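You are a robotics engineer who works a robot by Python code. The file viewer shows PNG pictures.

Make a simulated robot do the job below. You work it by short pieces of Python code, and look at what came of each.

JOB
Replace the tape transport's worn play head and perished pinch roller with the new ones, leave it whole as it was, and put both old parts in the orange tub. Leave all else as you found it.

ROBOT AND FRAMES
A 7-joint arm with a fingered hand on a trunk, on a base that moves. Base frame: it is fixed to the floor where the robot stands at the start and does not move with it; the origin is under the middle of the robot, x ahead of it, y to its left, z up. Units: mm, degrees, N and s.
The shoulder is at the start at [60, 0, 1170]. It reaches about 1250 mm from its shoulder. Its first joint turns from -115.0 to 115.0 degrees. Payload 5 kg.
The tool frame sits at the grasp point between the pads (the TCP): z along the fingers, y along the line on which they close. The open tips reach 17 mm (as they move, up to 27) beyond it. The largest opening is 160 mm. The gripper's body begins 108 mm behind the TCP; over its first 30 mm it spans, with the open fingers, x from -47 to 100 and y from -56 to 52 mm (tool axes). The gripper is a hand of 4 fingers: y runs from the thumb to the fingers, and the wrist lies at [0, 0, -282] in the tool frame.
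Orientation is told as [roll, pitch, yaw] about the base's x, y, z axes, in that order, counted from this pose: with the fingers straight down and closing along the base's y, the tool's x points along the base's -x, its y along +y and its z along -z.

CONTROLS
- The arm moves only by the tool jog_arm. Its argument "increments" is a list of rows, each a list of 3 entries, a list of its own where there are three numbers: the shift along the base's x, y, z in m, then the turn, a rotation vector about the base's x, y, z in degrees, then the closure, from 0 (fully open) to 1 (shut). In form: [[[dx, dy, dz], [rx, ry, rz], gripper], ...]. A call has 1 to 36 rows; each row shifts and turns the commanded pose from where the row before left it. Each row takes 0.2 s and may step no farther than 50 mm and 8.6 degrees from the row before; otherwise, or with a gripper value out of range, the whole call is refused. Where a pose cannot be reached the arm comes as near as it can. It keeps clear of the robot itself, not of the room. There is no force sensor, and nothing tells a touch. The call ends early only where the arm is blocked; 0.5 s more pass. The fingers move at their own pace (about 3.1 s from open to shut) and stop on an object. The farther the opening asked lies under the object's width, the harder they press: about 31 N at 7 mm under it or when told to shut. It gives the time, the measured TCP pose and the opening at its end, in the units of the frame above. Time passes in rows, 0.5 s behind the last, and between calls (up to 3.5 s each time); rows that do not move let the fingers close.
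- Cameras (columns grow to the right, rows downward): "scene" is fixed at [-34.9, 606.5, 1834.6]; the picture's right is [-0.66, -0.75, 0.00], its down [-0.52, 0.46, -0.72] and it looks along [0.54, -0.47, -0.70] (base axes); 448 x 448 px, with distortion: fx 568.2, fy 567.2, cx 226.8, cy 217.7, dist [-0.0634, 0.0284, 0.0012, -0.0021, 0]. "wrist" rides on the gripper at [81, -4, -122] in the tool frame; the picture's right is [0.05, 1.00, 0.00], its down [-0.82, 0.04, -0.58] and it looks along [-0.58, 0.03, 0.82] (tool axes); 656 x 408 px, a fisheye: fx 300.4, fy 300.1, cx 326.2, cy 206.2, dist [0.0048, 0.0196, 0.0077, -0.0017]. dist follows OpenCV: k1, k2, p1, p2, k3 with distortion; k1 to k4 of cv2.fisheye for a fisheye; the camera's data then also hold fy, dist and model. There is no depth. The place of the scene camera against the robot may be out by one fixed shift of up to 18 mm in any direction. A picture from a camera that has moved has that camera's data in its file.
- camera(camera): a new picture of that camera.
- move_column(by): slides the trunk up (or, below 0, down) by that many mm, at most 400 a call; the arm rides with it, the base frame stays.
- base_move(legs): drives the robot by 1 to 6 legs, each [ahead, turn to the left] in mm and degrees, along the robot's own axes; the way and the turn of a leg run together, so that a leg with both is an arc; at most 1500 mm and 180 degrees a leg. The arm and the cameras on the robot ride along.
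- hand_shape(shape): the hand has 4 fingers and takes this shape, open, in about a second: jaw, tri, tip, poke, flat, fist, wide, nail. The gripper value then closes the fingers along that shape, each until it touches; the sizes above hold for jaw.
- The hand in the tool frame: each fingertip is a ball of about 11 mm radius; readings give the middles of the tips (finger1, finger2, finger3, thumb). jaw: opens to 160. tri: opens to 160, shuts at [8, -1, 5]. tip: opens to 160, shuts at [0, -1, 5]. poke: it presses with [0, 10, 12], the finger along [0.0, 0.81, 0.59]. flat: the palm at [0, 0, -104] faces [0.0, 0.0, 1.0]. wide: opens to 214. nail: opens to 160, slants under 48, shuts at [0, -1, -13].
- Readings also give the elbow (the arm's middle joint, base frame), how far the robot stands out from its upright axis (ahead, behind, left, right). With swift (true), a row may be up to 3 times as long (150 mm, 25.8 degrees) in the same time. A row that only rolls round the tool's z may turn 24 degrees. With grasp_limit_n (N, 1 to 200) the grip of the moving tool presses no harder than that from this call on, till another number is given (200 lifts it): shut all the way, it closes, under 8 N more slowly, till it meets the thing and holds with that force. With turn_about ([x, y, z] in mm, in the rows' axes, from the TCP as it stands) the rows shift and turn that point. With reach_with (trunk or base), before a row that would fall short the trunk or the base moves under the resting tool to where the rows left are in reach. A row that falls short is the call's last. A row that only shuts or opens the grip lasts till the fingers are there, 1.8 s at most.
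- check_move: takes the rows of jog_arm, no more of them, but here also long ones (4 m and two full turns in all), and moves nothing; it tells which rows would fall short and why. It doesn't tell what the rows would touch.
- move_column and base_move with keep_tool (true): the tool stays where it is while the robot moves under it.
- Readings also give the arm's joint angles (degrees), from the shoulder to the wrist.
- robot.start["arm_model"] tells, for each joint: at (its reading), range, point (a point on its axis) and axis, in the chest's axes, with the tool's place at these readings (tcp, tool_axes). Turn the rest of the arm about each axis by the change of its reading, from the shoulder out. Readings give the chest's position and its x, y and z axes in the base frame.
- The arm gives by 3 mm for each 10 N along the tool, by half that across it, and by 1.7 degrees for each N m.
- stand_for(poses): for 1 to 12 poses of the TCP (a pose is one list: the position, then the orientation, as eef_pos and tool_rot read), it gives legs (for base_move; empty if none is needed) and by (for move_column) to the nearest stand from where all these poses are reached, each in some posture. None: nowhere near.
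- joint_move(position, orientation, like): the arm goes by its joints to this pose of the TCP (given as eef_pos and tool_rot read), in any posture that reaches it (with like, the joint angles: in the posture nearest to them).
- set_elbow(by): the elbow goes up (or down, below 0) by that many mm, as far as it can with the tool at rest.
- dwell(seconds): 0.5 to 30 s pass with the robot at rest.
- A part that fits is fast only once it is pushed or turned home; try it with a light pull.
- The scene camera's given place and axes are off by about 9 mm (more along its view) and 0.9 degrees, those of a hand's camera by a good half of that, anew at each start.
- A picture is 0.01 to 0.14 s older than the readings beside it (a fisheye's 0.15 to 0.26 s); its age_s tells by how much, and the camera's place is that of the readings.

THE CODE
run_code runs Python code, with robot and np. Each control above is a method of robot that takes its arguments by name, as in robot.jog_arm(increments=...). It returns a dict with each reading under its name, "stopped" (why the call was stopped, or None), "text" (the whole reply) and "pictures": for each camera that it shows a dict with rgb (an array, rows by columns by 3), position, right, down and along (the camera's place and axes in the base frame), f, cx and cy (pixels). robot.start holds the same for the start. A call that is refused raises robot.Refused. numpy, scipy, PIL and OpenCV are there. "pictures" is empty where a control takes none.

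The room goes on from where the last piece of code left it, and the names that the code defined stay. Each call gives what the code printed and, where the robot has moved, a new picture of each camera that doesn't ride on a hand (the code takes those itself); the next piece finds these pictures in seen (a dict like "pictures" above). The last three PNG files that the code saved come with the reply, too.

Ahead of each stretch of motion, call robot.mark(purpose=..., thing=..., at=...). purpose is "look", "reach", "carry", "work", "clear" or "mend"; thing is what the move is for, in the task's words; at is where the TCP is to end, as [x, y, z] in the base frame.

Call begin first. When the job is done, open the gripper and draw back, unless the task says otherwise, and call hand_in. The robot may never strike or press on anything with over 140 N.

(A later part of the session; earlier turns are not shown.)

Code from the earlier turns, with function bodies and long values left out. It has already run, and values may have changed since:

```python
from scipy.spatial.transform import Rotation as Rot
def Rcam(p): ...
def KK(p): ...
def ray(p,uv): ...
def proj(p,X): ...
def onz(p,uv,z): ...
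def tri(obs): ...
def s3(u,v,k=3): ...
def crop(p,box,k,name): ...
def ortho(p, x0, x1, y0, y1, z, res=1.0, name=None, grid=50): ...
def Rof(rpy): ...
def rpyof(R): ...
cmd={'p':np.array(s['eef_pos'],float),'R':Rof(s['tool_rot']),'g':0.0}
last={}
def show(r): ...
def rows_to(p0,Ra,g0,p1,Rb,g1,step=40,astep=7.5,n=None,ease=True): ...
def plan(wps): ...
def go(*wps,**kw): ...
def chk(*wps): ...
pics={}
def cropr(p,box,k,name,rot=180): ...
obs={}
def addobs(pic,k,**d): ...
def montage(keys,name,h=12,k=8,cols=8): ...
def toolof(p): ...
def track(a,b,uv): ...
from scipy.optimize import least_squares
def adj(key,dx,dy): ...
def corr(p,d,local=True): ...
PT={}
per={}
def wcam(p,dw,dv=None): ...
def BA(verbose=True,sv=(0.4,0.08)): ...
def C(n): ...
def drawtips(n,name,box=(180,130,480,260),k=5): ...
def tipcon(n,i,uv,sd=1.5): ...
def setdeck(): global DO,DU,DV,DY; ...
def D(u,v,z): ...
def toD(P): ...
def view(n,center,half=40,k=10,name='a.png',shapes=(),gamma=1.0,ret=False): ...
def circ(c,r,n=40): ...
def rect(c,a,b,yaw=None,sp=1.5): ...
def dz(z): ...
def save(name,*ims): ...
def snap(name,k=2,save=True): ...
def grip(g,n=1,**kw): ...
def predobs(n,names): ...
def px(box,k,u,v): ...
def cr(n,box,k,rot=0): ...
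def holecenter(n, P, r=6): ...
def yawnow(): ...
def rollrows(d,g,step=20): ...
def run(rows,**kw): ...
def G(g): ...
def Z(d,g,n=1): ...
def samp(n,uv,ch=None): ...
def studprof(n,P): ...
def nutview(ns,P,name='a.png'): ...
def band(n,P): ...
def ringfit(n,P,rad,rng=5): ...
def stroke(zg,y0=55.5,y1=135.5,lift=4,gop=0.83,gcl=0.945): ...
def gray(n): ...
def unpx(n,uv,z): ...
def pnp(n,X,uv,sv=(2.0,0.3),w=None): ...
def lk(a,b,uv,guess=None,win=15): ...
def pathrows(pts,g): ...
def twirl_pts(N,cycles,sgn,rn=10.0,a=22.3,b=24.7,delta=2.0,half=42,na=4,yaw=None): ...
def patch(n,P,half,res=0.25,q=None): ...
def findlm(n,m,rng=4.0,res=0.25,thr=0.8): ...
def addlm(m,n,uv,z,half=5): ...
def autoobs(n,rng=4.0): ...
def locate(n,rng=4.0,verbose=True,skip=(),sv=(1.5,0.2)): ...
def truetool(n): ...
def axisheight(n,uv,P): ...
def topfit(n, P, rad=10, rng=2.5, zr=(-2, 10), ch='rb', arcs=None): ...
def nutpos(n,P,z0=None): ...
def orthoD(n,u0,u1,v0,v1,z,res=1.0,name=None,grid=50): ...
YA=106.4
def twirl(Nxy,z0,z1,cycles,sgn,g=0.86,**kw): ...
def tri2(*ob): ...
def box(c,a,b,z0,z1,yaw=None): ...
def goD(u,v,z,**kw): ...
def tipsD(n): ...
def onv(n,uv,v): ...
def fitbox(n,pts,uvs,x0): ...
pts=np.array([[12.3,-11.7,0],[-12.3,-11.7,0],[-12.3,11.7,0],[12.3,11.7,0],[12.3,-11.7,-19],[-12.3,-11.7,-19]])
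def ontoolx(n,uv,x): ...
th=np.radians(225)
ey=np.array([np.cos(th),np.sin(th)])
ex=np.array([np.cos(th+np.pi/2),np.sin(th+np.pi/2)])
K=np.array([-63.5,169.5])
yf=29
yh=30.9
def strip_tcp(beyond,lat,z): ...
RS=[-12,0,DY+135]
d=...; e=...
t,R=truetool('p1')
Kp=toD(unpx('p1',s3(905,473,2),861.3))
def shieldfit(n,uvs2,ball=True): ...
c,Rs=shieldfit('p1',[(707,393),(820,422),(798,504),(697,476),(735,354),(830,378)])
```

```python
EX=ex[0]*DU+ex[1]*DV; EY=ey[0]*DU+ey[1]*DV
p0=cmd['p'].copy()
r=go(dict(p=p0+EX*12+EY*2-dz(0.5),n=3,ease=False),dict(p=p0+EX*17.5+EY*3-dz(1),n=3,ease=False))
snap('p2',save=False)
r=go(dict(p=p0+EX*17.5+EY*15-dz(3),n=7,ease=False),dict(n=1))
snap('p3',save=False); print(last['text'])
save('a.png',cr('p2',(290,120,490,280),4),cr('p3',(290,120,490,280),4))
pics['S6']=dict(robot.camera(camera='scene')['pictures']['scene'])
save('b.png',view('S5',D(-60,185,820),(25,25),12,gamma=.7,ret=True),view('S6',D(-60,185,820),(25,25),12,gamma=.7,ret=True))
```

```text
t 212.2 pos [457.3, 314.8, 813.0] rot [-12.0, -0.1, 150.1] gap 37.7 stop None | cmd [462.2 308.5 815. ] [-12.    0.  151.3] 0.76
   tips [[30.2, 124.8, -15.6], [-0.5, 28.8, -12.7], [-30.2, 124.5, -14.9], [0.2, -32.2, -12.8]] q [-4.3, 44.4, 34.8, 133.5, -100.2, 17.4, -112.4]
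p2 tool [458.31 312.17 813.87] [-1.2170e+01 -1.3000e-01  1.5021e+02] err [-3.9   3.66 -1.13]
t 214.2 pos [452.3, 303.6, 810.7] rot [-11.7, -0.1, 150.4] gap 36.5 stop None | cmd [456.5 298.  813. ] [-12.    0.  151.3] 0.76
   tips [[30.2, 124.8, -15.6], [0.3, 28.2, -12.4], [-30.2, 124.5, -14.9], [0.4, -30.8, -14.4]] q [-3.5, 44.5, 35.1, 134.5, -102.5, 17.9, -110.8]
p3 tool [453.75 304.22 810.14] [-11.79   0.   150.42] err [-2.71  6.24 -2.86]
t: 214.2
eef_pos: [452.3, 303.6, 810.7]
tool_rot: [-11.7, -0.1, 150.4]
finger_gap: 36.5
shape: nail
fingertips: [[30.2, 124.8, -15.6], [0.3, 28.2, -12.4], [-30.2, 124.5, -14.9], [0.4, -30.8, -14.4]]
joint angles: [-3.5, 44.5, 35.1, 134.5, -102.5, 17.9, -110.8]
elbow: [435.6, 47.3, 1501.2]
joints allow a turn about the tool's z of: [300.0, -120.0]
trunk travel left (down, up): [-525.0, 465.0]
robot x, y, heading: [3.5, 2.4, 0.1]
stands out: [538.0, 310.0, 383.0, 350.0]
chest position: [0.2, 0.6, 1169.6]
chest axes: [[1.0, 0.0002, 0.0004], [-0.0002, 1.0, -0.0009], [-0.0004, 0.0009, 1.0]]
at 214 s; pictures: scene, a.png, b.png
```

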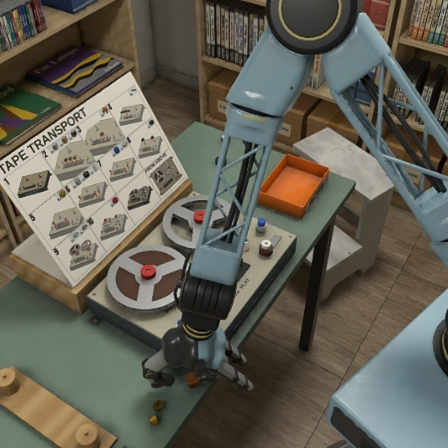

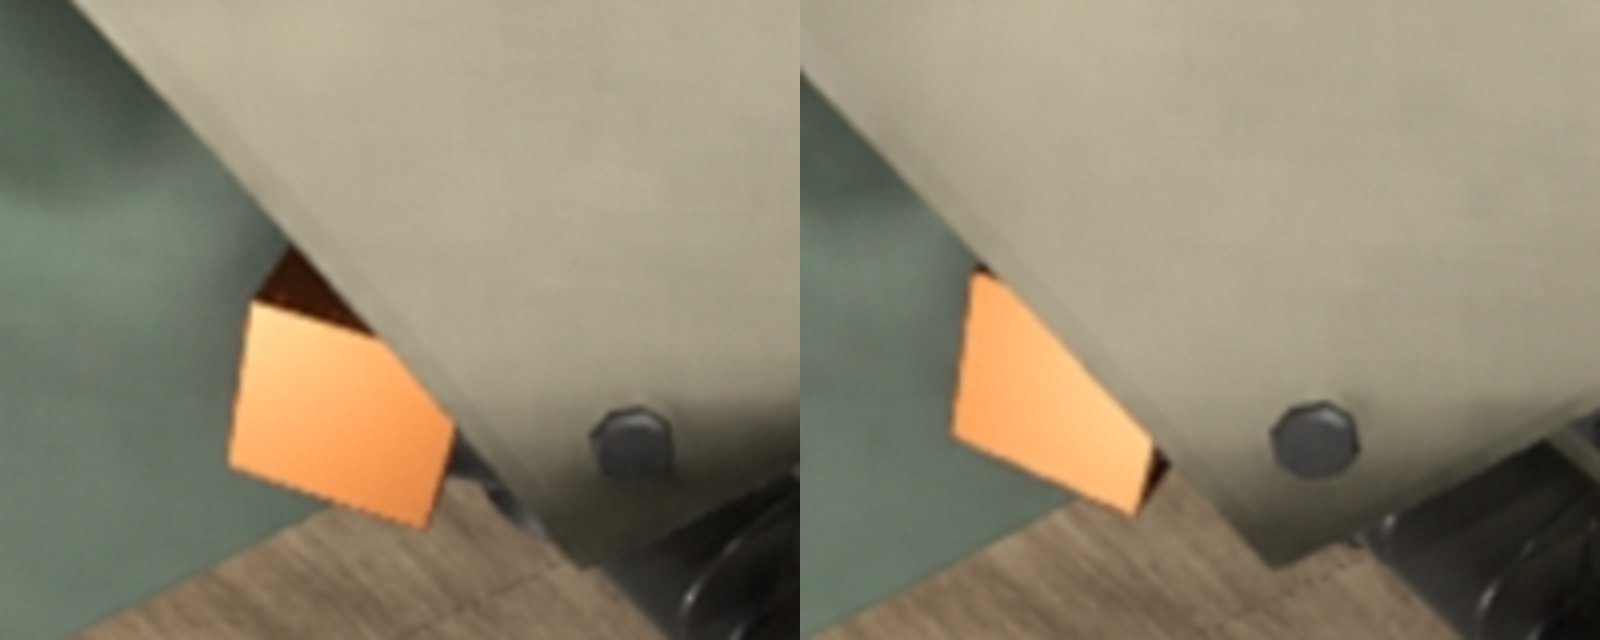

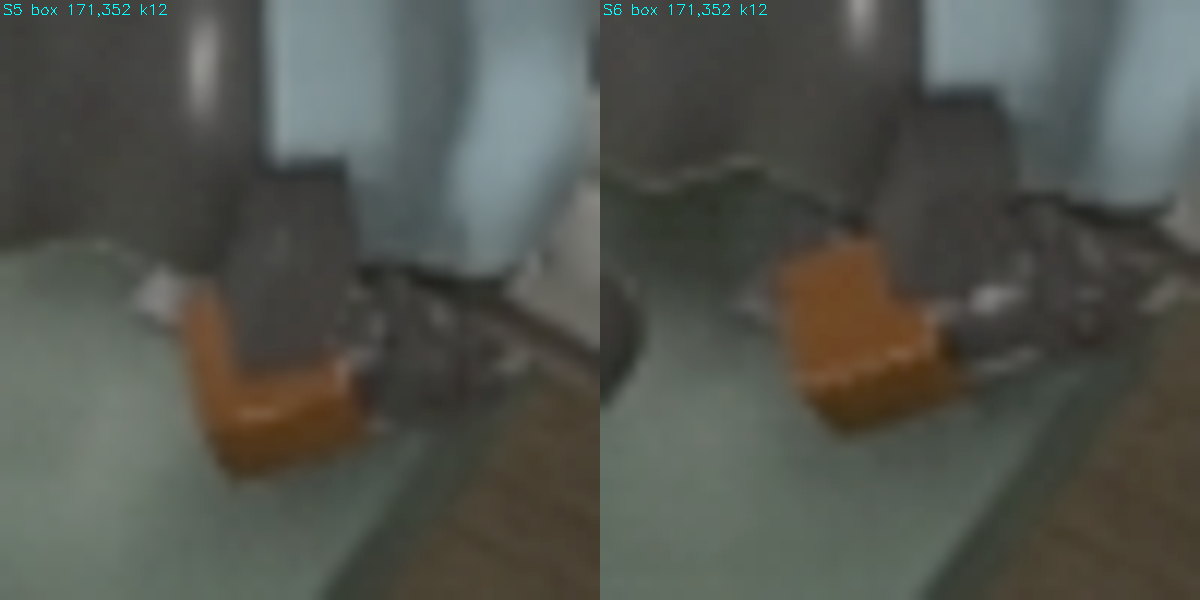

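```python
r=go(dict(p=p0+EX*15.5+EY*22-dz(4.5),n=5,ease=False),dict(p=p0+EX*11+EY*30-dz(5),n=4,ease=False),dict(n=1))
snap('p4')
pics['S7']=dict(robot.camera(camera='scene')['pictures']['scene'])
save('b.png',view('S7',D(-60,185,812),(25,25),14,gamma=.7,ret=True),cr('p4',(270,120,450,280),4))
```

```text
t 216.6 pos [442.9, 288.1, 807.6] rot [-11.9, 0.1, 151.1] gap 39.9 stop None | cmd [443.6 287.9 811. ] [-12.    0.  151.3] 0.76
   tips [[30.2, 124.8, -15.6], [-0.5, 30.9, -12.3], [-30.2, 124.5, -14.9], [0.5, -31.9, -14.5]] q [-1.0, 45.1, 36.3, 136.7, -108.3, 19.0, -107.3]
p4 tool [444.43 288.02 809.61] [-1.200e+01 -1.300e-01  1.511e+02] err [ 0.88  0.08 -1.39]
at 217 s; pictures: scene, p4.png, b.png
```

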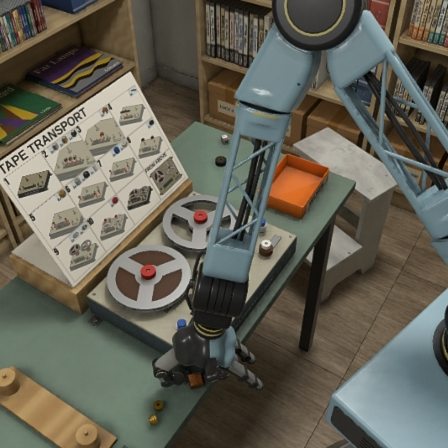

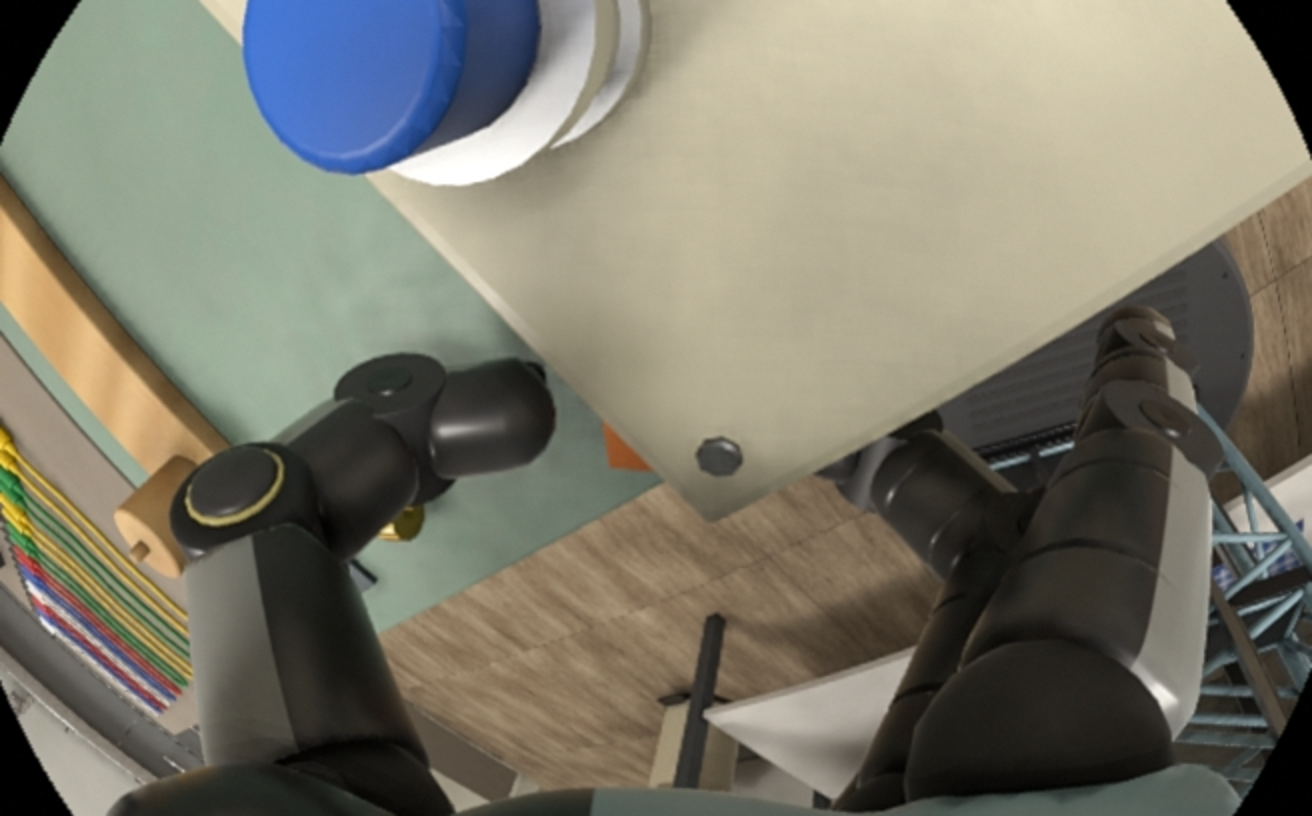

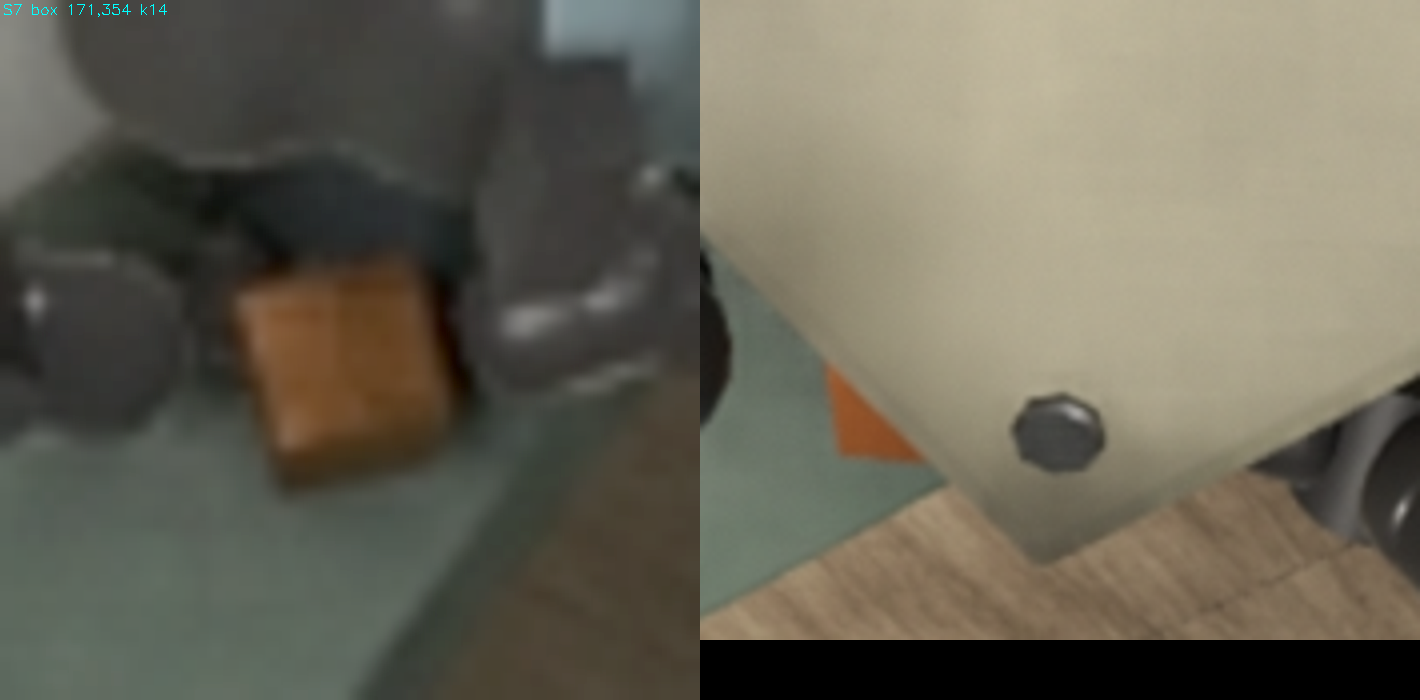

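```python
snap('p5')
sc=robot.camera(camera='scene')
from PIL import Image
Image.fromarray(sc['pictures']['scene']['rgb']).resize((1120,1120),Image.LANCZOS).save('sc.png')
```

```text
p5 tool [444.43 288.02 809.61] [-1.200e+01 -1.300e-01  1.511e+02] err [ 0.88  0.08 -1.39]
at 217 s; pictures: p5.png, sc.png
```

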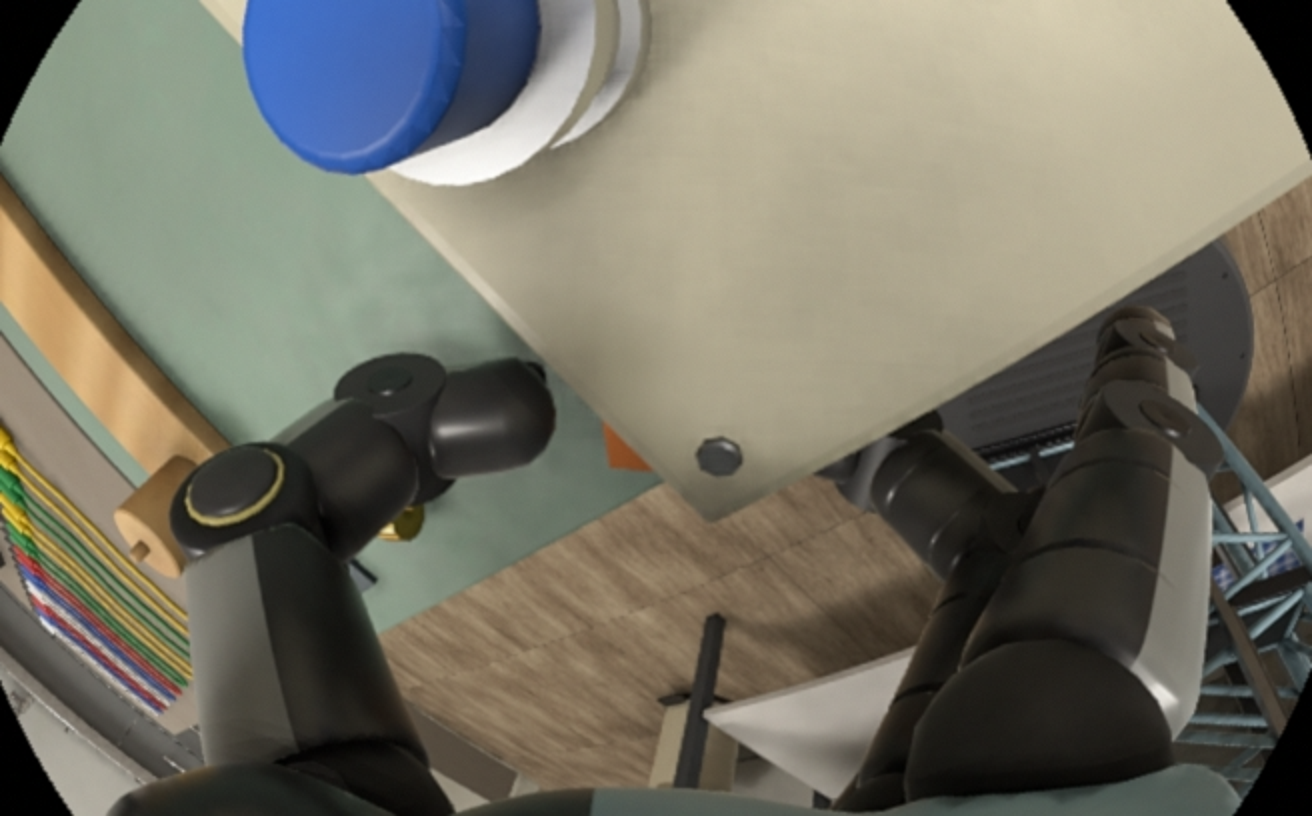

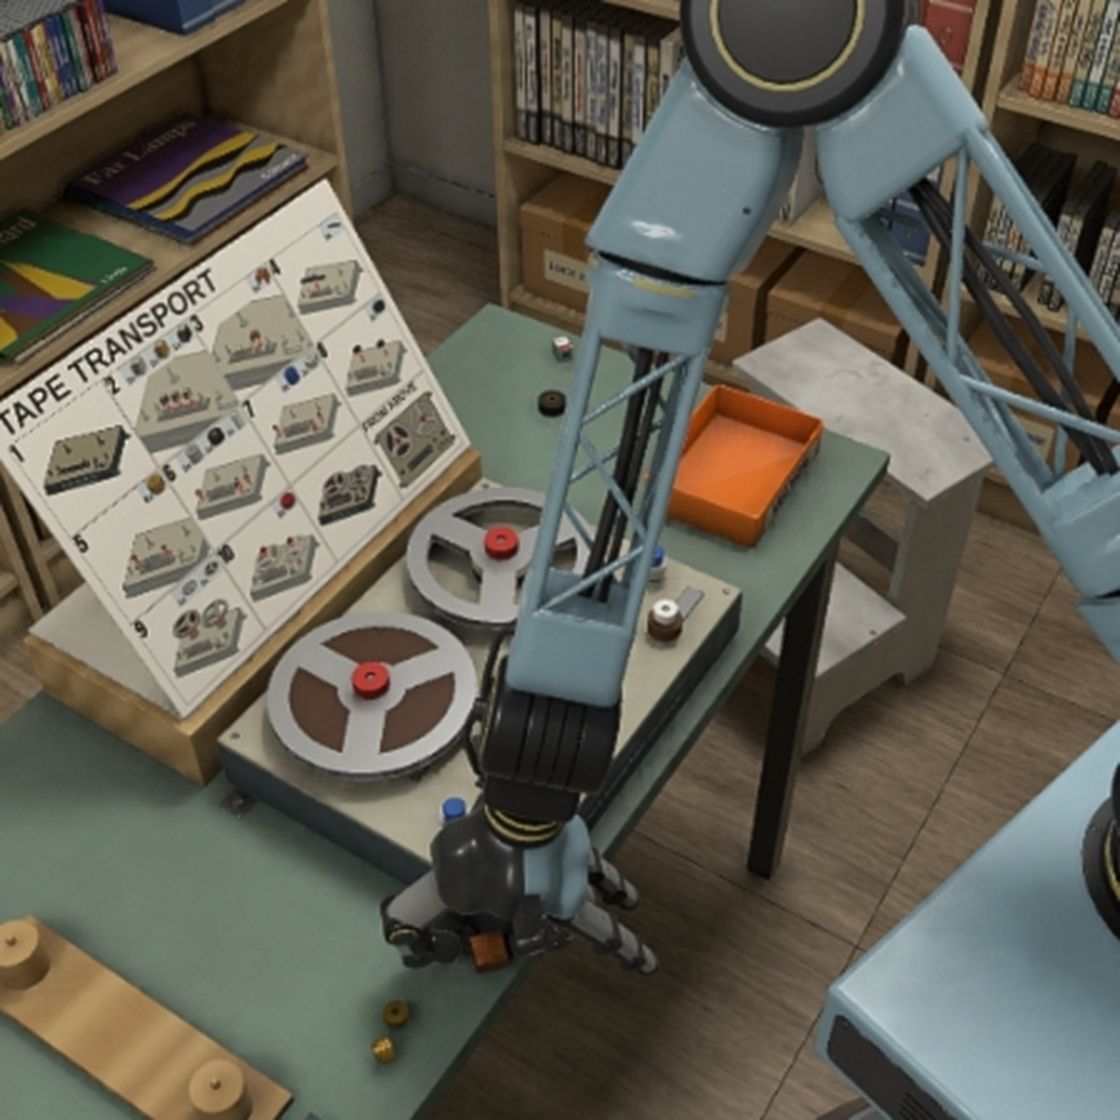

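```python
print(last['fingertips'], last['finger_gap'])
print(tipsD('p5'))
print(toD(cmd['p']))
pics['S8']=dict(sc['pictures']['scene'])
im=view('S8',D(-60,188,812),30,14,'a.png',shapes=box(D(-60,188,0),24.6,23.4,801,820,yaw=DY+50))
view('S8',D(-60,188,812),30,14,'b.png')
```

```text
[[30.2, 124.8, -15.6], [-0.5, 30.9, -12.3], [-30.2, 124.5, -14.9], [0.5, -31.9, -14.5]] 39.9
[[-78.4, 166.2, 815.2], [-34.4, 208.4, 830.4]]
[-55.65111473 189.08685784 811.        ]
at 217 s; pictures: a.png, b.png
```

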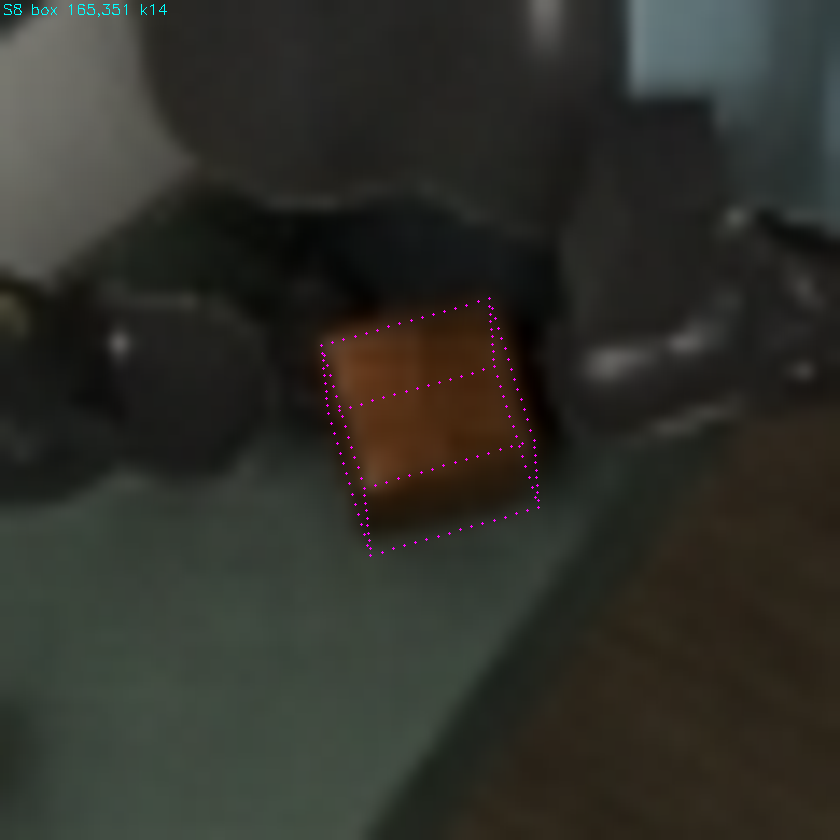

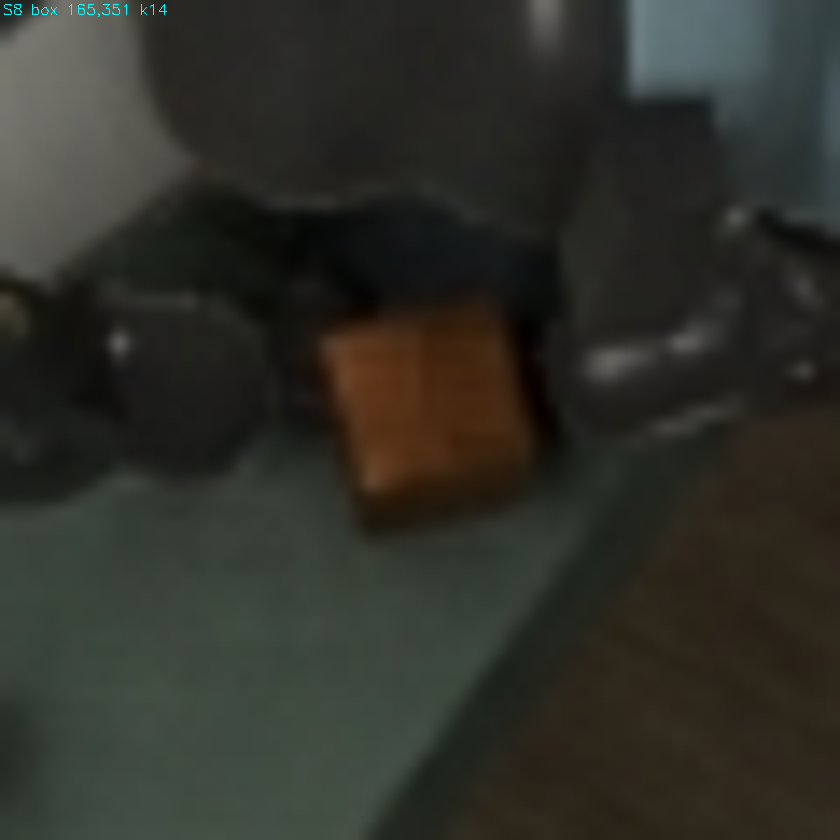

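```python
robot.mark(purpose='clear',thing='head shield',at=D(-62,196,900).tolist())
p0=toD(cmd['p'])
r=go(goD(p0[0]-1,p0[1]-0.3,835,n=6,ease=False), goD(-62,196,900,rot=[0,0,140],n=5))
run(G(cmd['g'])*2)
snap('p6'); locate('p6')
```

```text
t 219.4 pos [434.0, 294.0, 896.6] rot [0.1, 0.1, 139.9] gap 38.4 stop None | cmd [435.5 292.8 900. ] [  0.   0. 140.] 0.76
   tips [[30.2, 124.8, -15.6], [-0.4, 30.0, -11.7], [-30.2, 124.5, -14.9], [0.5, -31.9, -14.5]] q [3.9, 38.6, 49.7, 131.2, -55.9, 35.3, -140.7]
t 219.9 pos [434.0, 294.2, 896.4] rot [0.1, 0.1, 139.9] gap 38.4 stop None | cmd [435.5 292.8 900. ] [  0.   0. 140.] 0.76
   tips [[30.2, 124.8, -15.6], [-0.4, 30.0, -11.7], [-30.2, 124.5, -14.9], [0.5, -31.9, -14.5]] q [3.9, 38.6, 49.7, 131.2, -55.9, 35.2, -140.8]
p6 tool [435.54 293.49 898.54] [1.0000e-01 1.2000e-01 1.3994e+02] err [ 0.02  0.7  -1.46]
p6 too few marks []
at 220 s; pictures: scene, p6.png
```

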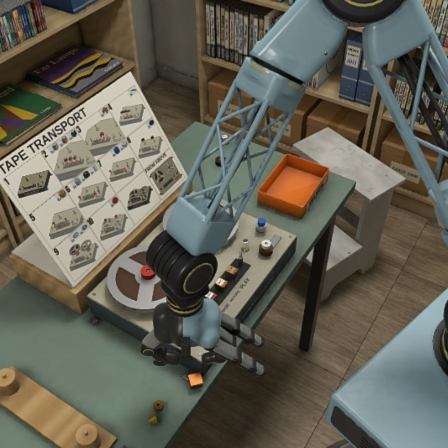

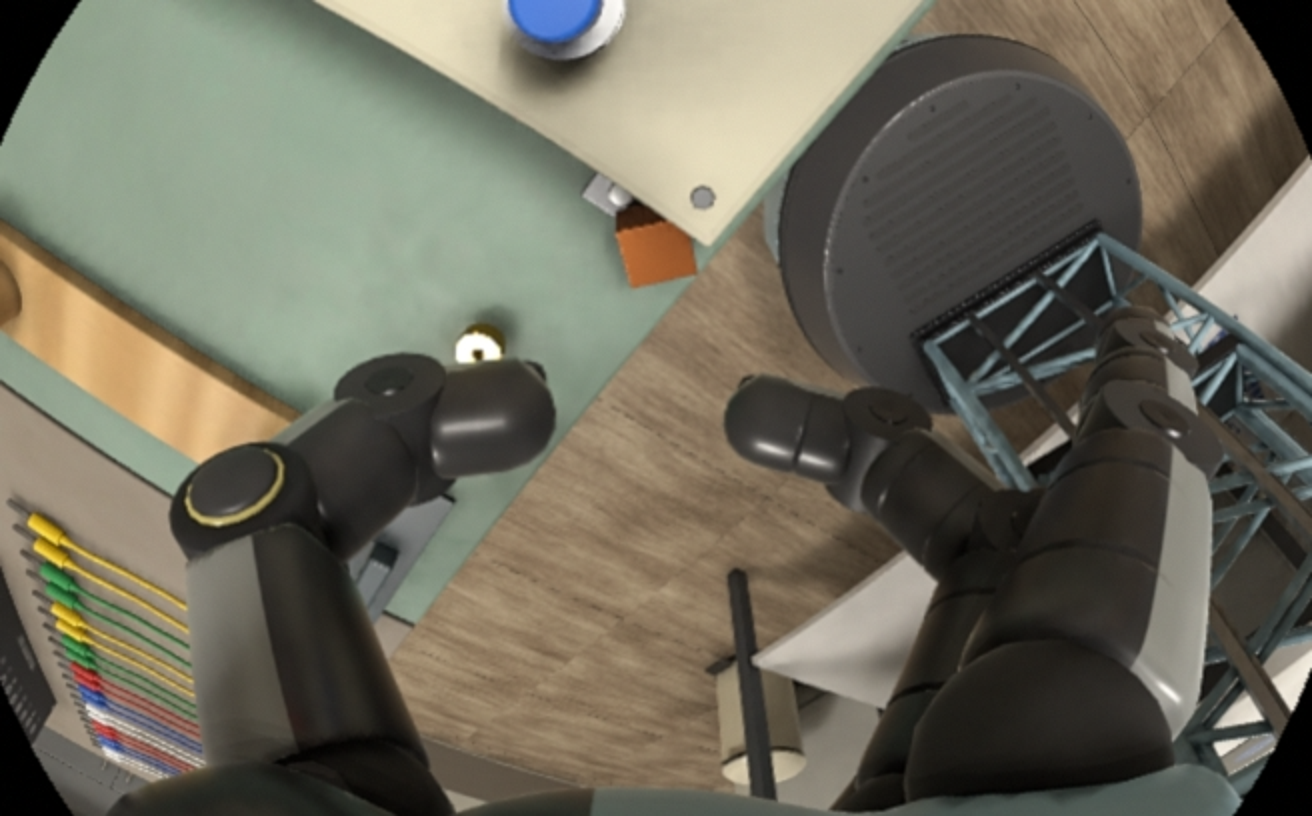

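```python
pics['S9']=dict(seen['scene'])
view('p6',D(-60,188,812),40,12,'a.png',shapes=[circ(PT['scFL'],3),rect(D(-41,181,805),22,22)],gamma=0.7)
view('S9',D(-60,188,812),25,16,'b.png',gamma=0.7)
print(pts)
```

```text
[[ 12.3 -11.7   0. ]
 [-12.3 -11.7   0. ]
 [-12.3  11.7   0. ]
 [ 12.3  11.7   0. ]
 [ 12.3 -11.7 -19. ]
 [-12.3 -11.7 -19. ]]
at 220 s; pictures: a.png, b.png
```

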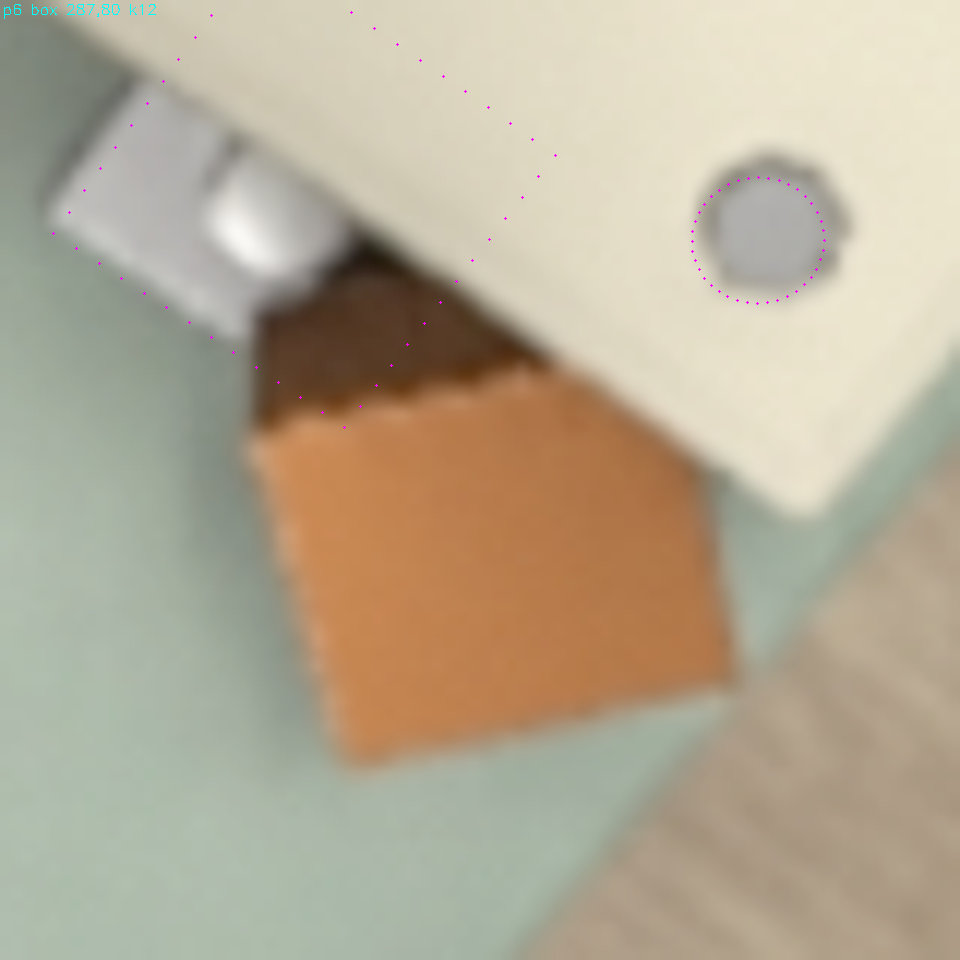

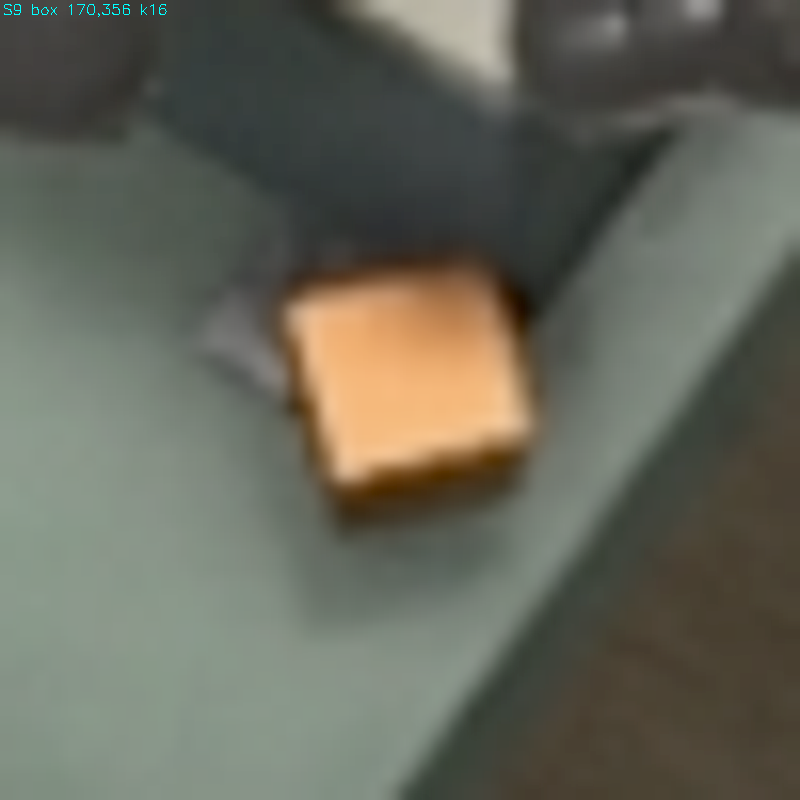

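```python
b6=(237,80);b9=(170,356)
o6={0:(248,438),3:(345,772),2:(742,688),4:(257,315)}
o9={0:(283,303),3:(335,490),2:(538,430),1:(490,260)}
def f(x):
    Rs=Rot.from_rotvec(x[3:6],degrees=True); e=[]
    for i,u in o6.items(): e+=list(proj(C('p6'),Rs.apply(pts[i])+x[:3])-px(b6,12,*u))
    for i,u in o9.items(): e+=list(proj(C('S9'),Rs.apply(pts[i])+x[:3])-px(b9,16,*u)+x[6:8])
    return np.r_[e,x[6:8]*0.5]
so=least_squares(f,np.r_[D(-60,190,821),0,0,DY+48,0,0]); x=so.x; Rs=Rot.from_rotvec(x[3:6],degrees=True)
print(np.round(so.fun,2)); print(toD(x[:3]),Rs.as_euler('xyz',degrees=True)-[0,0,DY],x[6:])
allp=np.array([[i*12.3,j*11.7,k] for k in(0,-19) for i in(-1,1) for j in(-1,1)])
for p in allp: print(p,np.round(toD(Rs.apply(p)+x[:3]),1))
SH=(x[:3].copy(),Rs)
```

```text
[-0.24 -0.04  0.65  0.57  0.83 -0.22  0.32 -0.31 -0.2  -0.43 -1.43 -0.92
 -1.68  0.82 -0.84  0.33  8.3   0.4 ]
[-32.51986331 207.66256104 826.17366052] [-8.11062083 -6.77441481 46.51901031] [16.59411782  0.79900067]
[-12.3 -11.7   0. ] [-32.7 190.7 826.4]
[-12.3  11.7   0. ] [-49.2 206.9 823.1]
[ 12.3 -11.7   0. ] [-15.8 208.4 829.3]
[12.3 11.7  0. ] [-32.4 224.6 826. ]
[-12.3 -11.7 -19. ] [-29.2 190.5 807.7]
[-12.3  11.7 -19. ] [-45.7 206.7 804.4]
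[ 12.3 -11.7 -19. ] [-12.4 208.2 810.6]
[ 12.3  11.7 -19. ] [-28.9 224.4 807.3]
at 220 s; pictures: none, as the robot has not moved
```

```python
def vbox(n,center,half):
    c=np.round(proj(C(n),center)).astype(int); hx,hy=(half,half) if np.isscalar(half) else half; return (c[0]-hx,c[1]-hy)
b6=vbox('p6',D(-60,188,812),40); b9=vbox('S9',D(-60,188,812),25); print(b6,b9)
so=least_squares(f,np.r_[D(-60,190,821),0,0,DY+48,0,0]); x=so.x; Rs=Rot.from_rotvec(x[3:6],degrees=True)
print(np.round(so.fun,2)); print(toD(x[:3]),Rs.as_euler('xyz',degrees=True)-[0,0,DY],x[6:])
for p in allp: print(p,np.round(toD(Rs.apply(p)+x[:3]),1))
SH=(x[:3].copy(),Rs)
```

```text
(np.int64(287), np.int64(80)) (np.int64(170), np.int64(356))
[ 0.03 -0.09  0.12  0.11 -0.02  0.16 -0.16 -0.19  0.48  0.46  0.24 -0.34
 -0.27  0.07 -0.41 -0.11 -0.09 -0.18]
[-61.80005888 189.04781534 821.37680245] [-6.72584171e+00  3.12395395e-02  4.94488922e+01] [-0.17403189 -0.35541193]
[-12.3 -11.7   0. ] [-61.  172.1 822.8]
[-12.3  11.7   0. ] [-78.6 187.3 820. ]
[ 12.3 -11.7   0. ] [-45.  190.8 822.7]
[12.3 11.7  0. ] [-62.6 205.9 820. ]
[-12.3 -11.7 -19. ] [-59.3 170.7 803.9]
[-12.3  11.7 -19. ] [-76.9 185.8 801.1]
[ 12.3 -11.7 -19. ] [-43.3 189.4 803.9]
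[ 12.3  11.7 -19. ] [-60.9 204.5 801.1]
at 220 s; pictures: none, as the robot has not moved
```

```python
robot.mark(purpose='reach',thing='worn play head',at=D(0,-41,868).tolist())
r=go(goD(-40,130,928,rot=[2,0,125],g=0.78,n=4,ease=False), goD(0,-41,922,rot=[4,0,YA],n=7), goD(0,-41,895,n=4))
run(G(cmd['g'])*2)
snap('o1'); locate('o1'); print(tipsD('o1'))
view('o1',D(0,-41,878),60,8,'a.png',shapes=box(D(0,-41,0),22,17.5,865.5,885.5),gamma=0.8)
```

```text
t 223.8 pos [561.2, 83.5, 891.9] rot [4.0, 0.0, 106.2] gap 35.2 stop None | cmd [561.6  82.7 895. ] [  4.    0.  106.4] 0.78
   tips [[30.2, 124.8, -15.6], [0.3, 28.0, -11.1], [-30.2, 124.5, -14.9], [0.6, -31.2, -13.9]] q [26.1, 40.0, 43.5, 124.1, -45.8, 38.6, -145.6]
t 224.3 pos [561.2, 83.5, 891.7] rot [4.0, 0.0, 106.2] gap 35.2 stop None | cmd [561.6  82.7 895. ] [  4.    0.  106.4] 0.78
   tips [[30.2, 124.8, -15.6], [0.3, 28.0, -11.1], [-30.2, 124.5, -14.9], [0.6, -31.2, -13.9]] q [26.1, 40.0, 43.5, 124.1, -45.9, 38.5, -145.5]
o1 tool [561.75  83.43 893.28] [ 3.9900e+00 -5.0000e-02  1.0628e+02] err [ 0.17  0.69 -1.72]
o1 11 marks rms 0.22 true tcp [561.56  83.53 892.46] [ 3.9500e+00 -8.0000e-02  1.0632e+02] true-cmd [-0.02  0.78 -2.54]
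[[-27.0, -40.6, 905.5], [32.3, -40.9, 904.2]]
at 224 s; pictures: scene, o1.png, a.png
```

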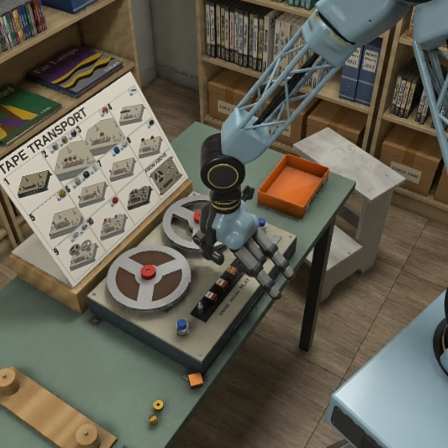

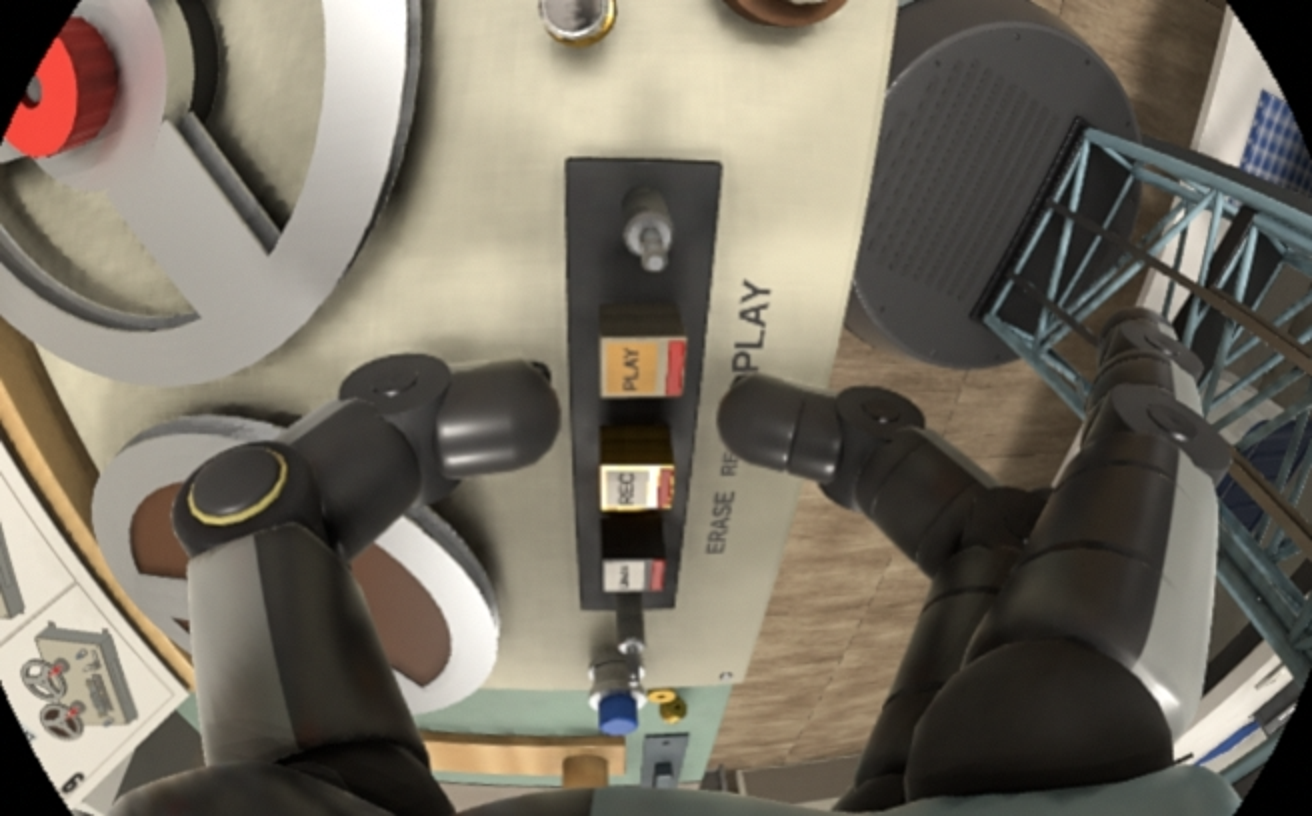

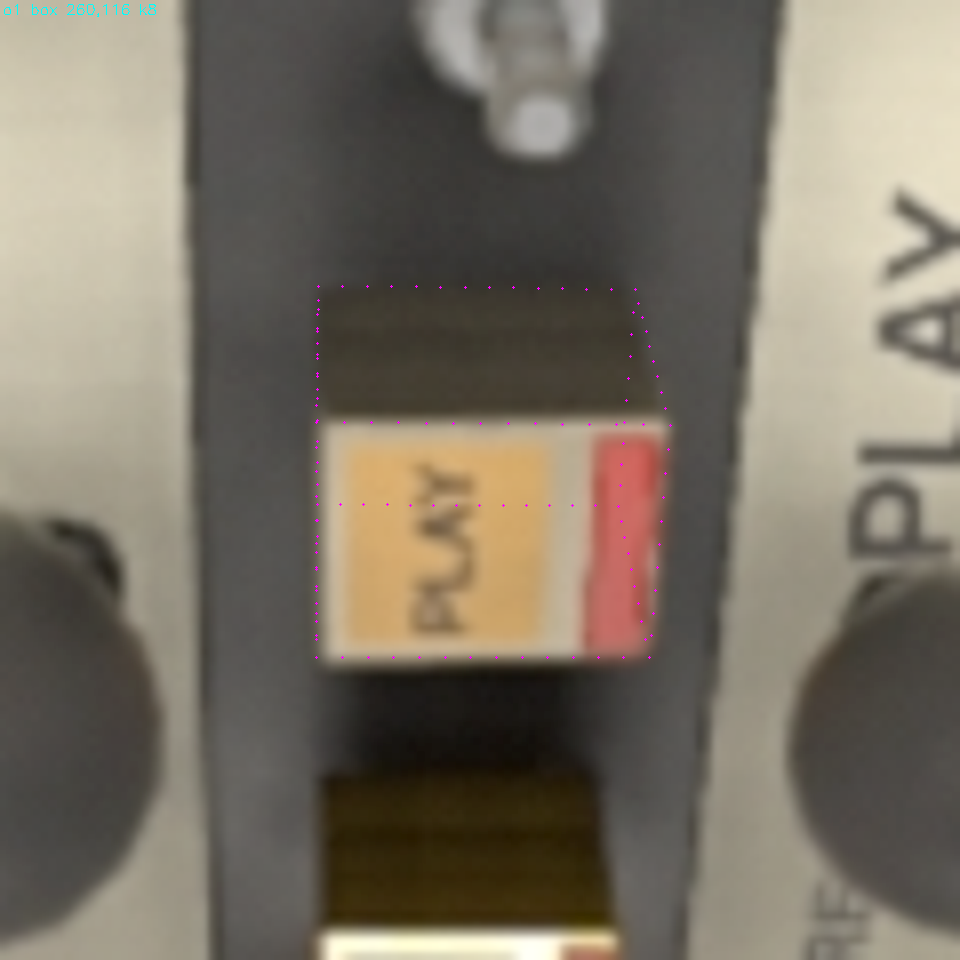

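```python
r=go(goD(-1.7,-41.3,869.3,n=6))
r=run(G(0.9)+G(1.0)+G(1.0),grasp_limit_n=28)
snap('o2'); locate('o2'); print(tipsD('o2'))
view('o2',D(0,-41,878),60,8,'a.png',shapes=box(D(0,-41,0),22,18,865.5,885.5),gamma=0.8)
```

```text
t 226.0 pos [559.2, 84.3, 866.2] rot [4.0, 0.0, 106.3] gap 35.2 stop None | cmd [560.   82.  869.3] [  4.    0.  106.4] 0.78
   tips [[30.2, 124.8, -15.6], [0.3, 28.0, -11.1], [-30.2, 124.5, -14.9], [0.6, -31.2, -13.9]] q [24.1, 42.0, 40.8, 124.2, -48.6, 36.3, -143.3]
t 228.2 pos [559.3, 83.1, 867.6] rot [3.9, 0.0, 106.2] gap 14.8 stop None | cmd [560.   82.  869.3] [  4.    0.  106.4] 1.0
   tips [[30.1, 98.0, 2.4], [0.1, 16.6, -11.8], [-29.9, 98.7, 3.3], [0.1, -22.6, -13.2]] q [24.1, 42.0, 40.7, 124.3, -48.7, 36.1, -143.2]
o2 tool [559.35  82.82 866.05] [ 3.8900e+00 -5.0000e-02  1.0636e+02] err [-0.69  0.84 -3.25]
o2 11 marks rms 0.16 true tcp [559.3   82.81 866.41] [ 3.8800e+00 -4.0000e-02  1.0631e+02] true-cmd [-0.74  0.83 -2.89]
[[-17.9, -40.4, 879.3], [21.3, -40.4, 878.1]]
at 228 s; pictures: scene, o2.png, a.png
```

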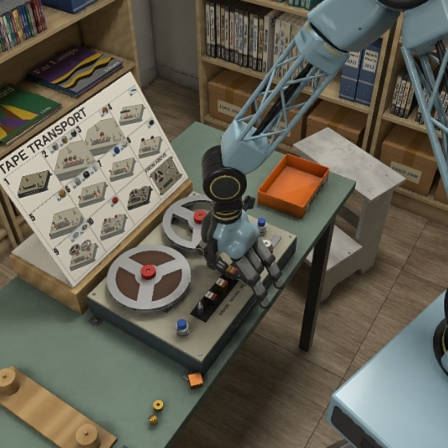

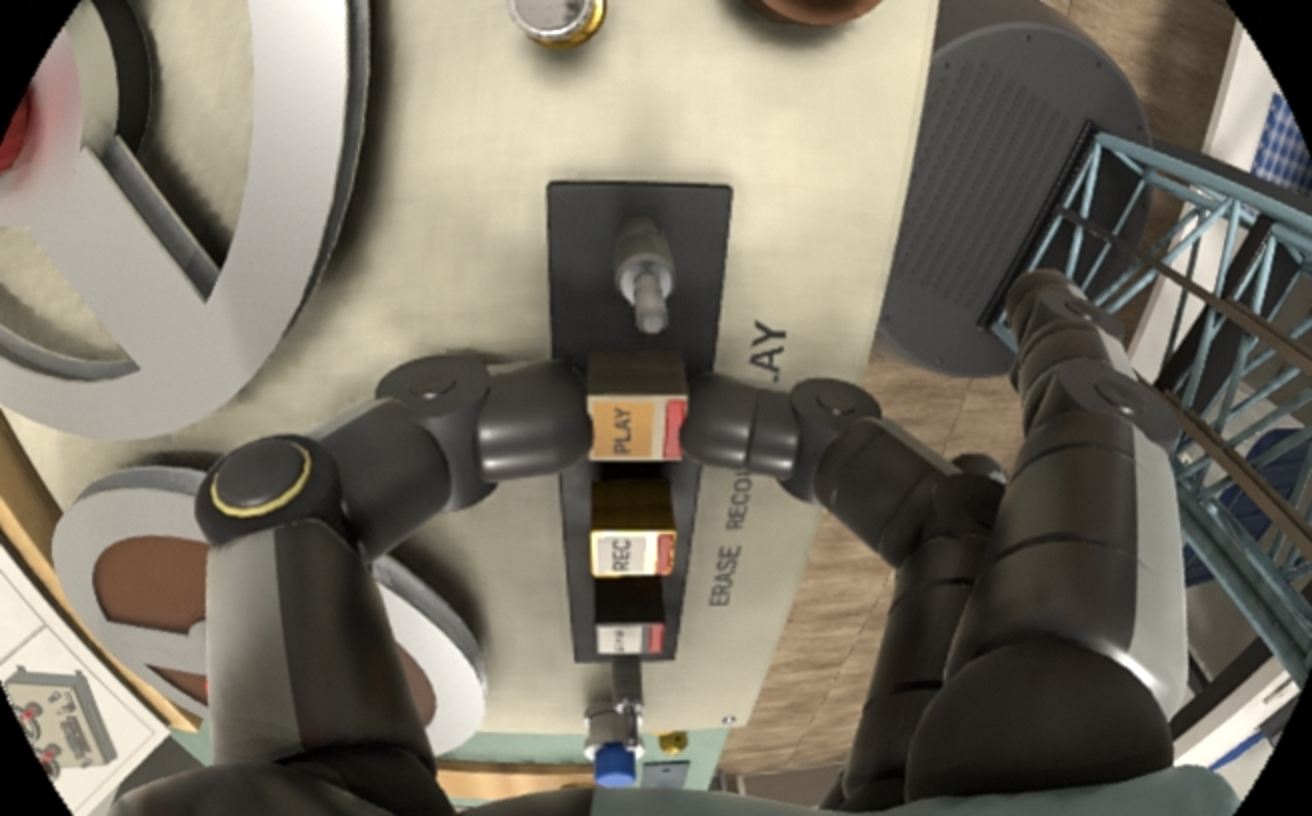

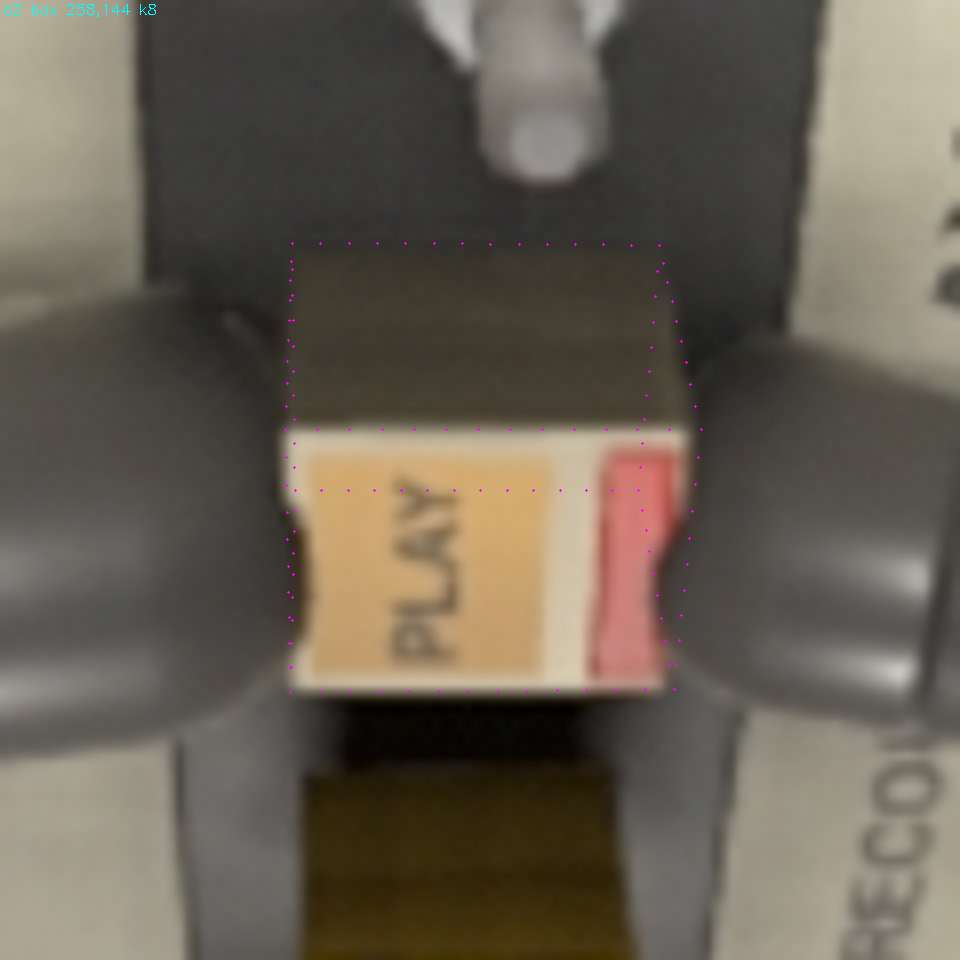

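```python
robot.mark(purpose='work',thing='worn play head',at=D(-1.7,-41.3,890).tolist())
r=run(Z(9,1.0,3)+Z(12,1.0,3)+G(1.0))
snap('o3'); locate('o3'); print(tipsD('o3'))
view('o3',D(0,-41,885),60,8,'a.png',shapes=box(D(0,-41,0),22,18,865.5,865.6)[:1],gamma=0.6)
```

```text
t 229.8 pos [559.6, 83.4, 888.5] rot [4.0, 0.0, 106.2] gap 13.4 stop None | cmd [560.   82.  890.3] [  4.    0.  106.4] 1.0
   tips [[29.9, 94.6, 6.1], [0.1, 16.6, -11.8], [-30.1, 93.7, 4.8], [0.1, -22.6, -13.2]] q [25.8, 40.1, 43.0, 124.4, -46.3, 38.0, -145.1]
o3 tool [560.53  82.99 889.14] [ 3.8600e+00 -4.0000e-02  1.0628e+02] err [ 0.49  1.01 -1.16]
o3 10 marks rms 0.13 true tcp [559.82  83.22 886.87] [ 3.8800e+00 -7.0000e-02  1.0633e+02] true-cmd [-0.21  1.24 -3.43]
[[-17.3, -40.2, 899.8], [21.9, -40.2, 898.5]]
at 230 s; pictures: scene, o3.png, a.png
```

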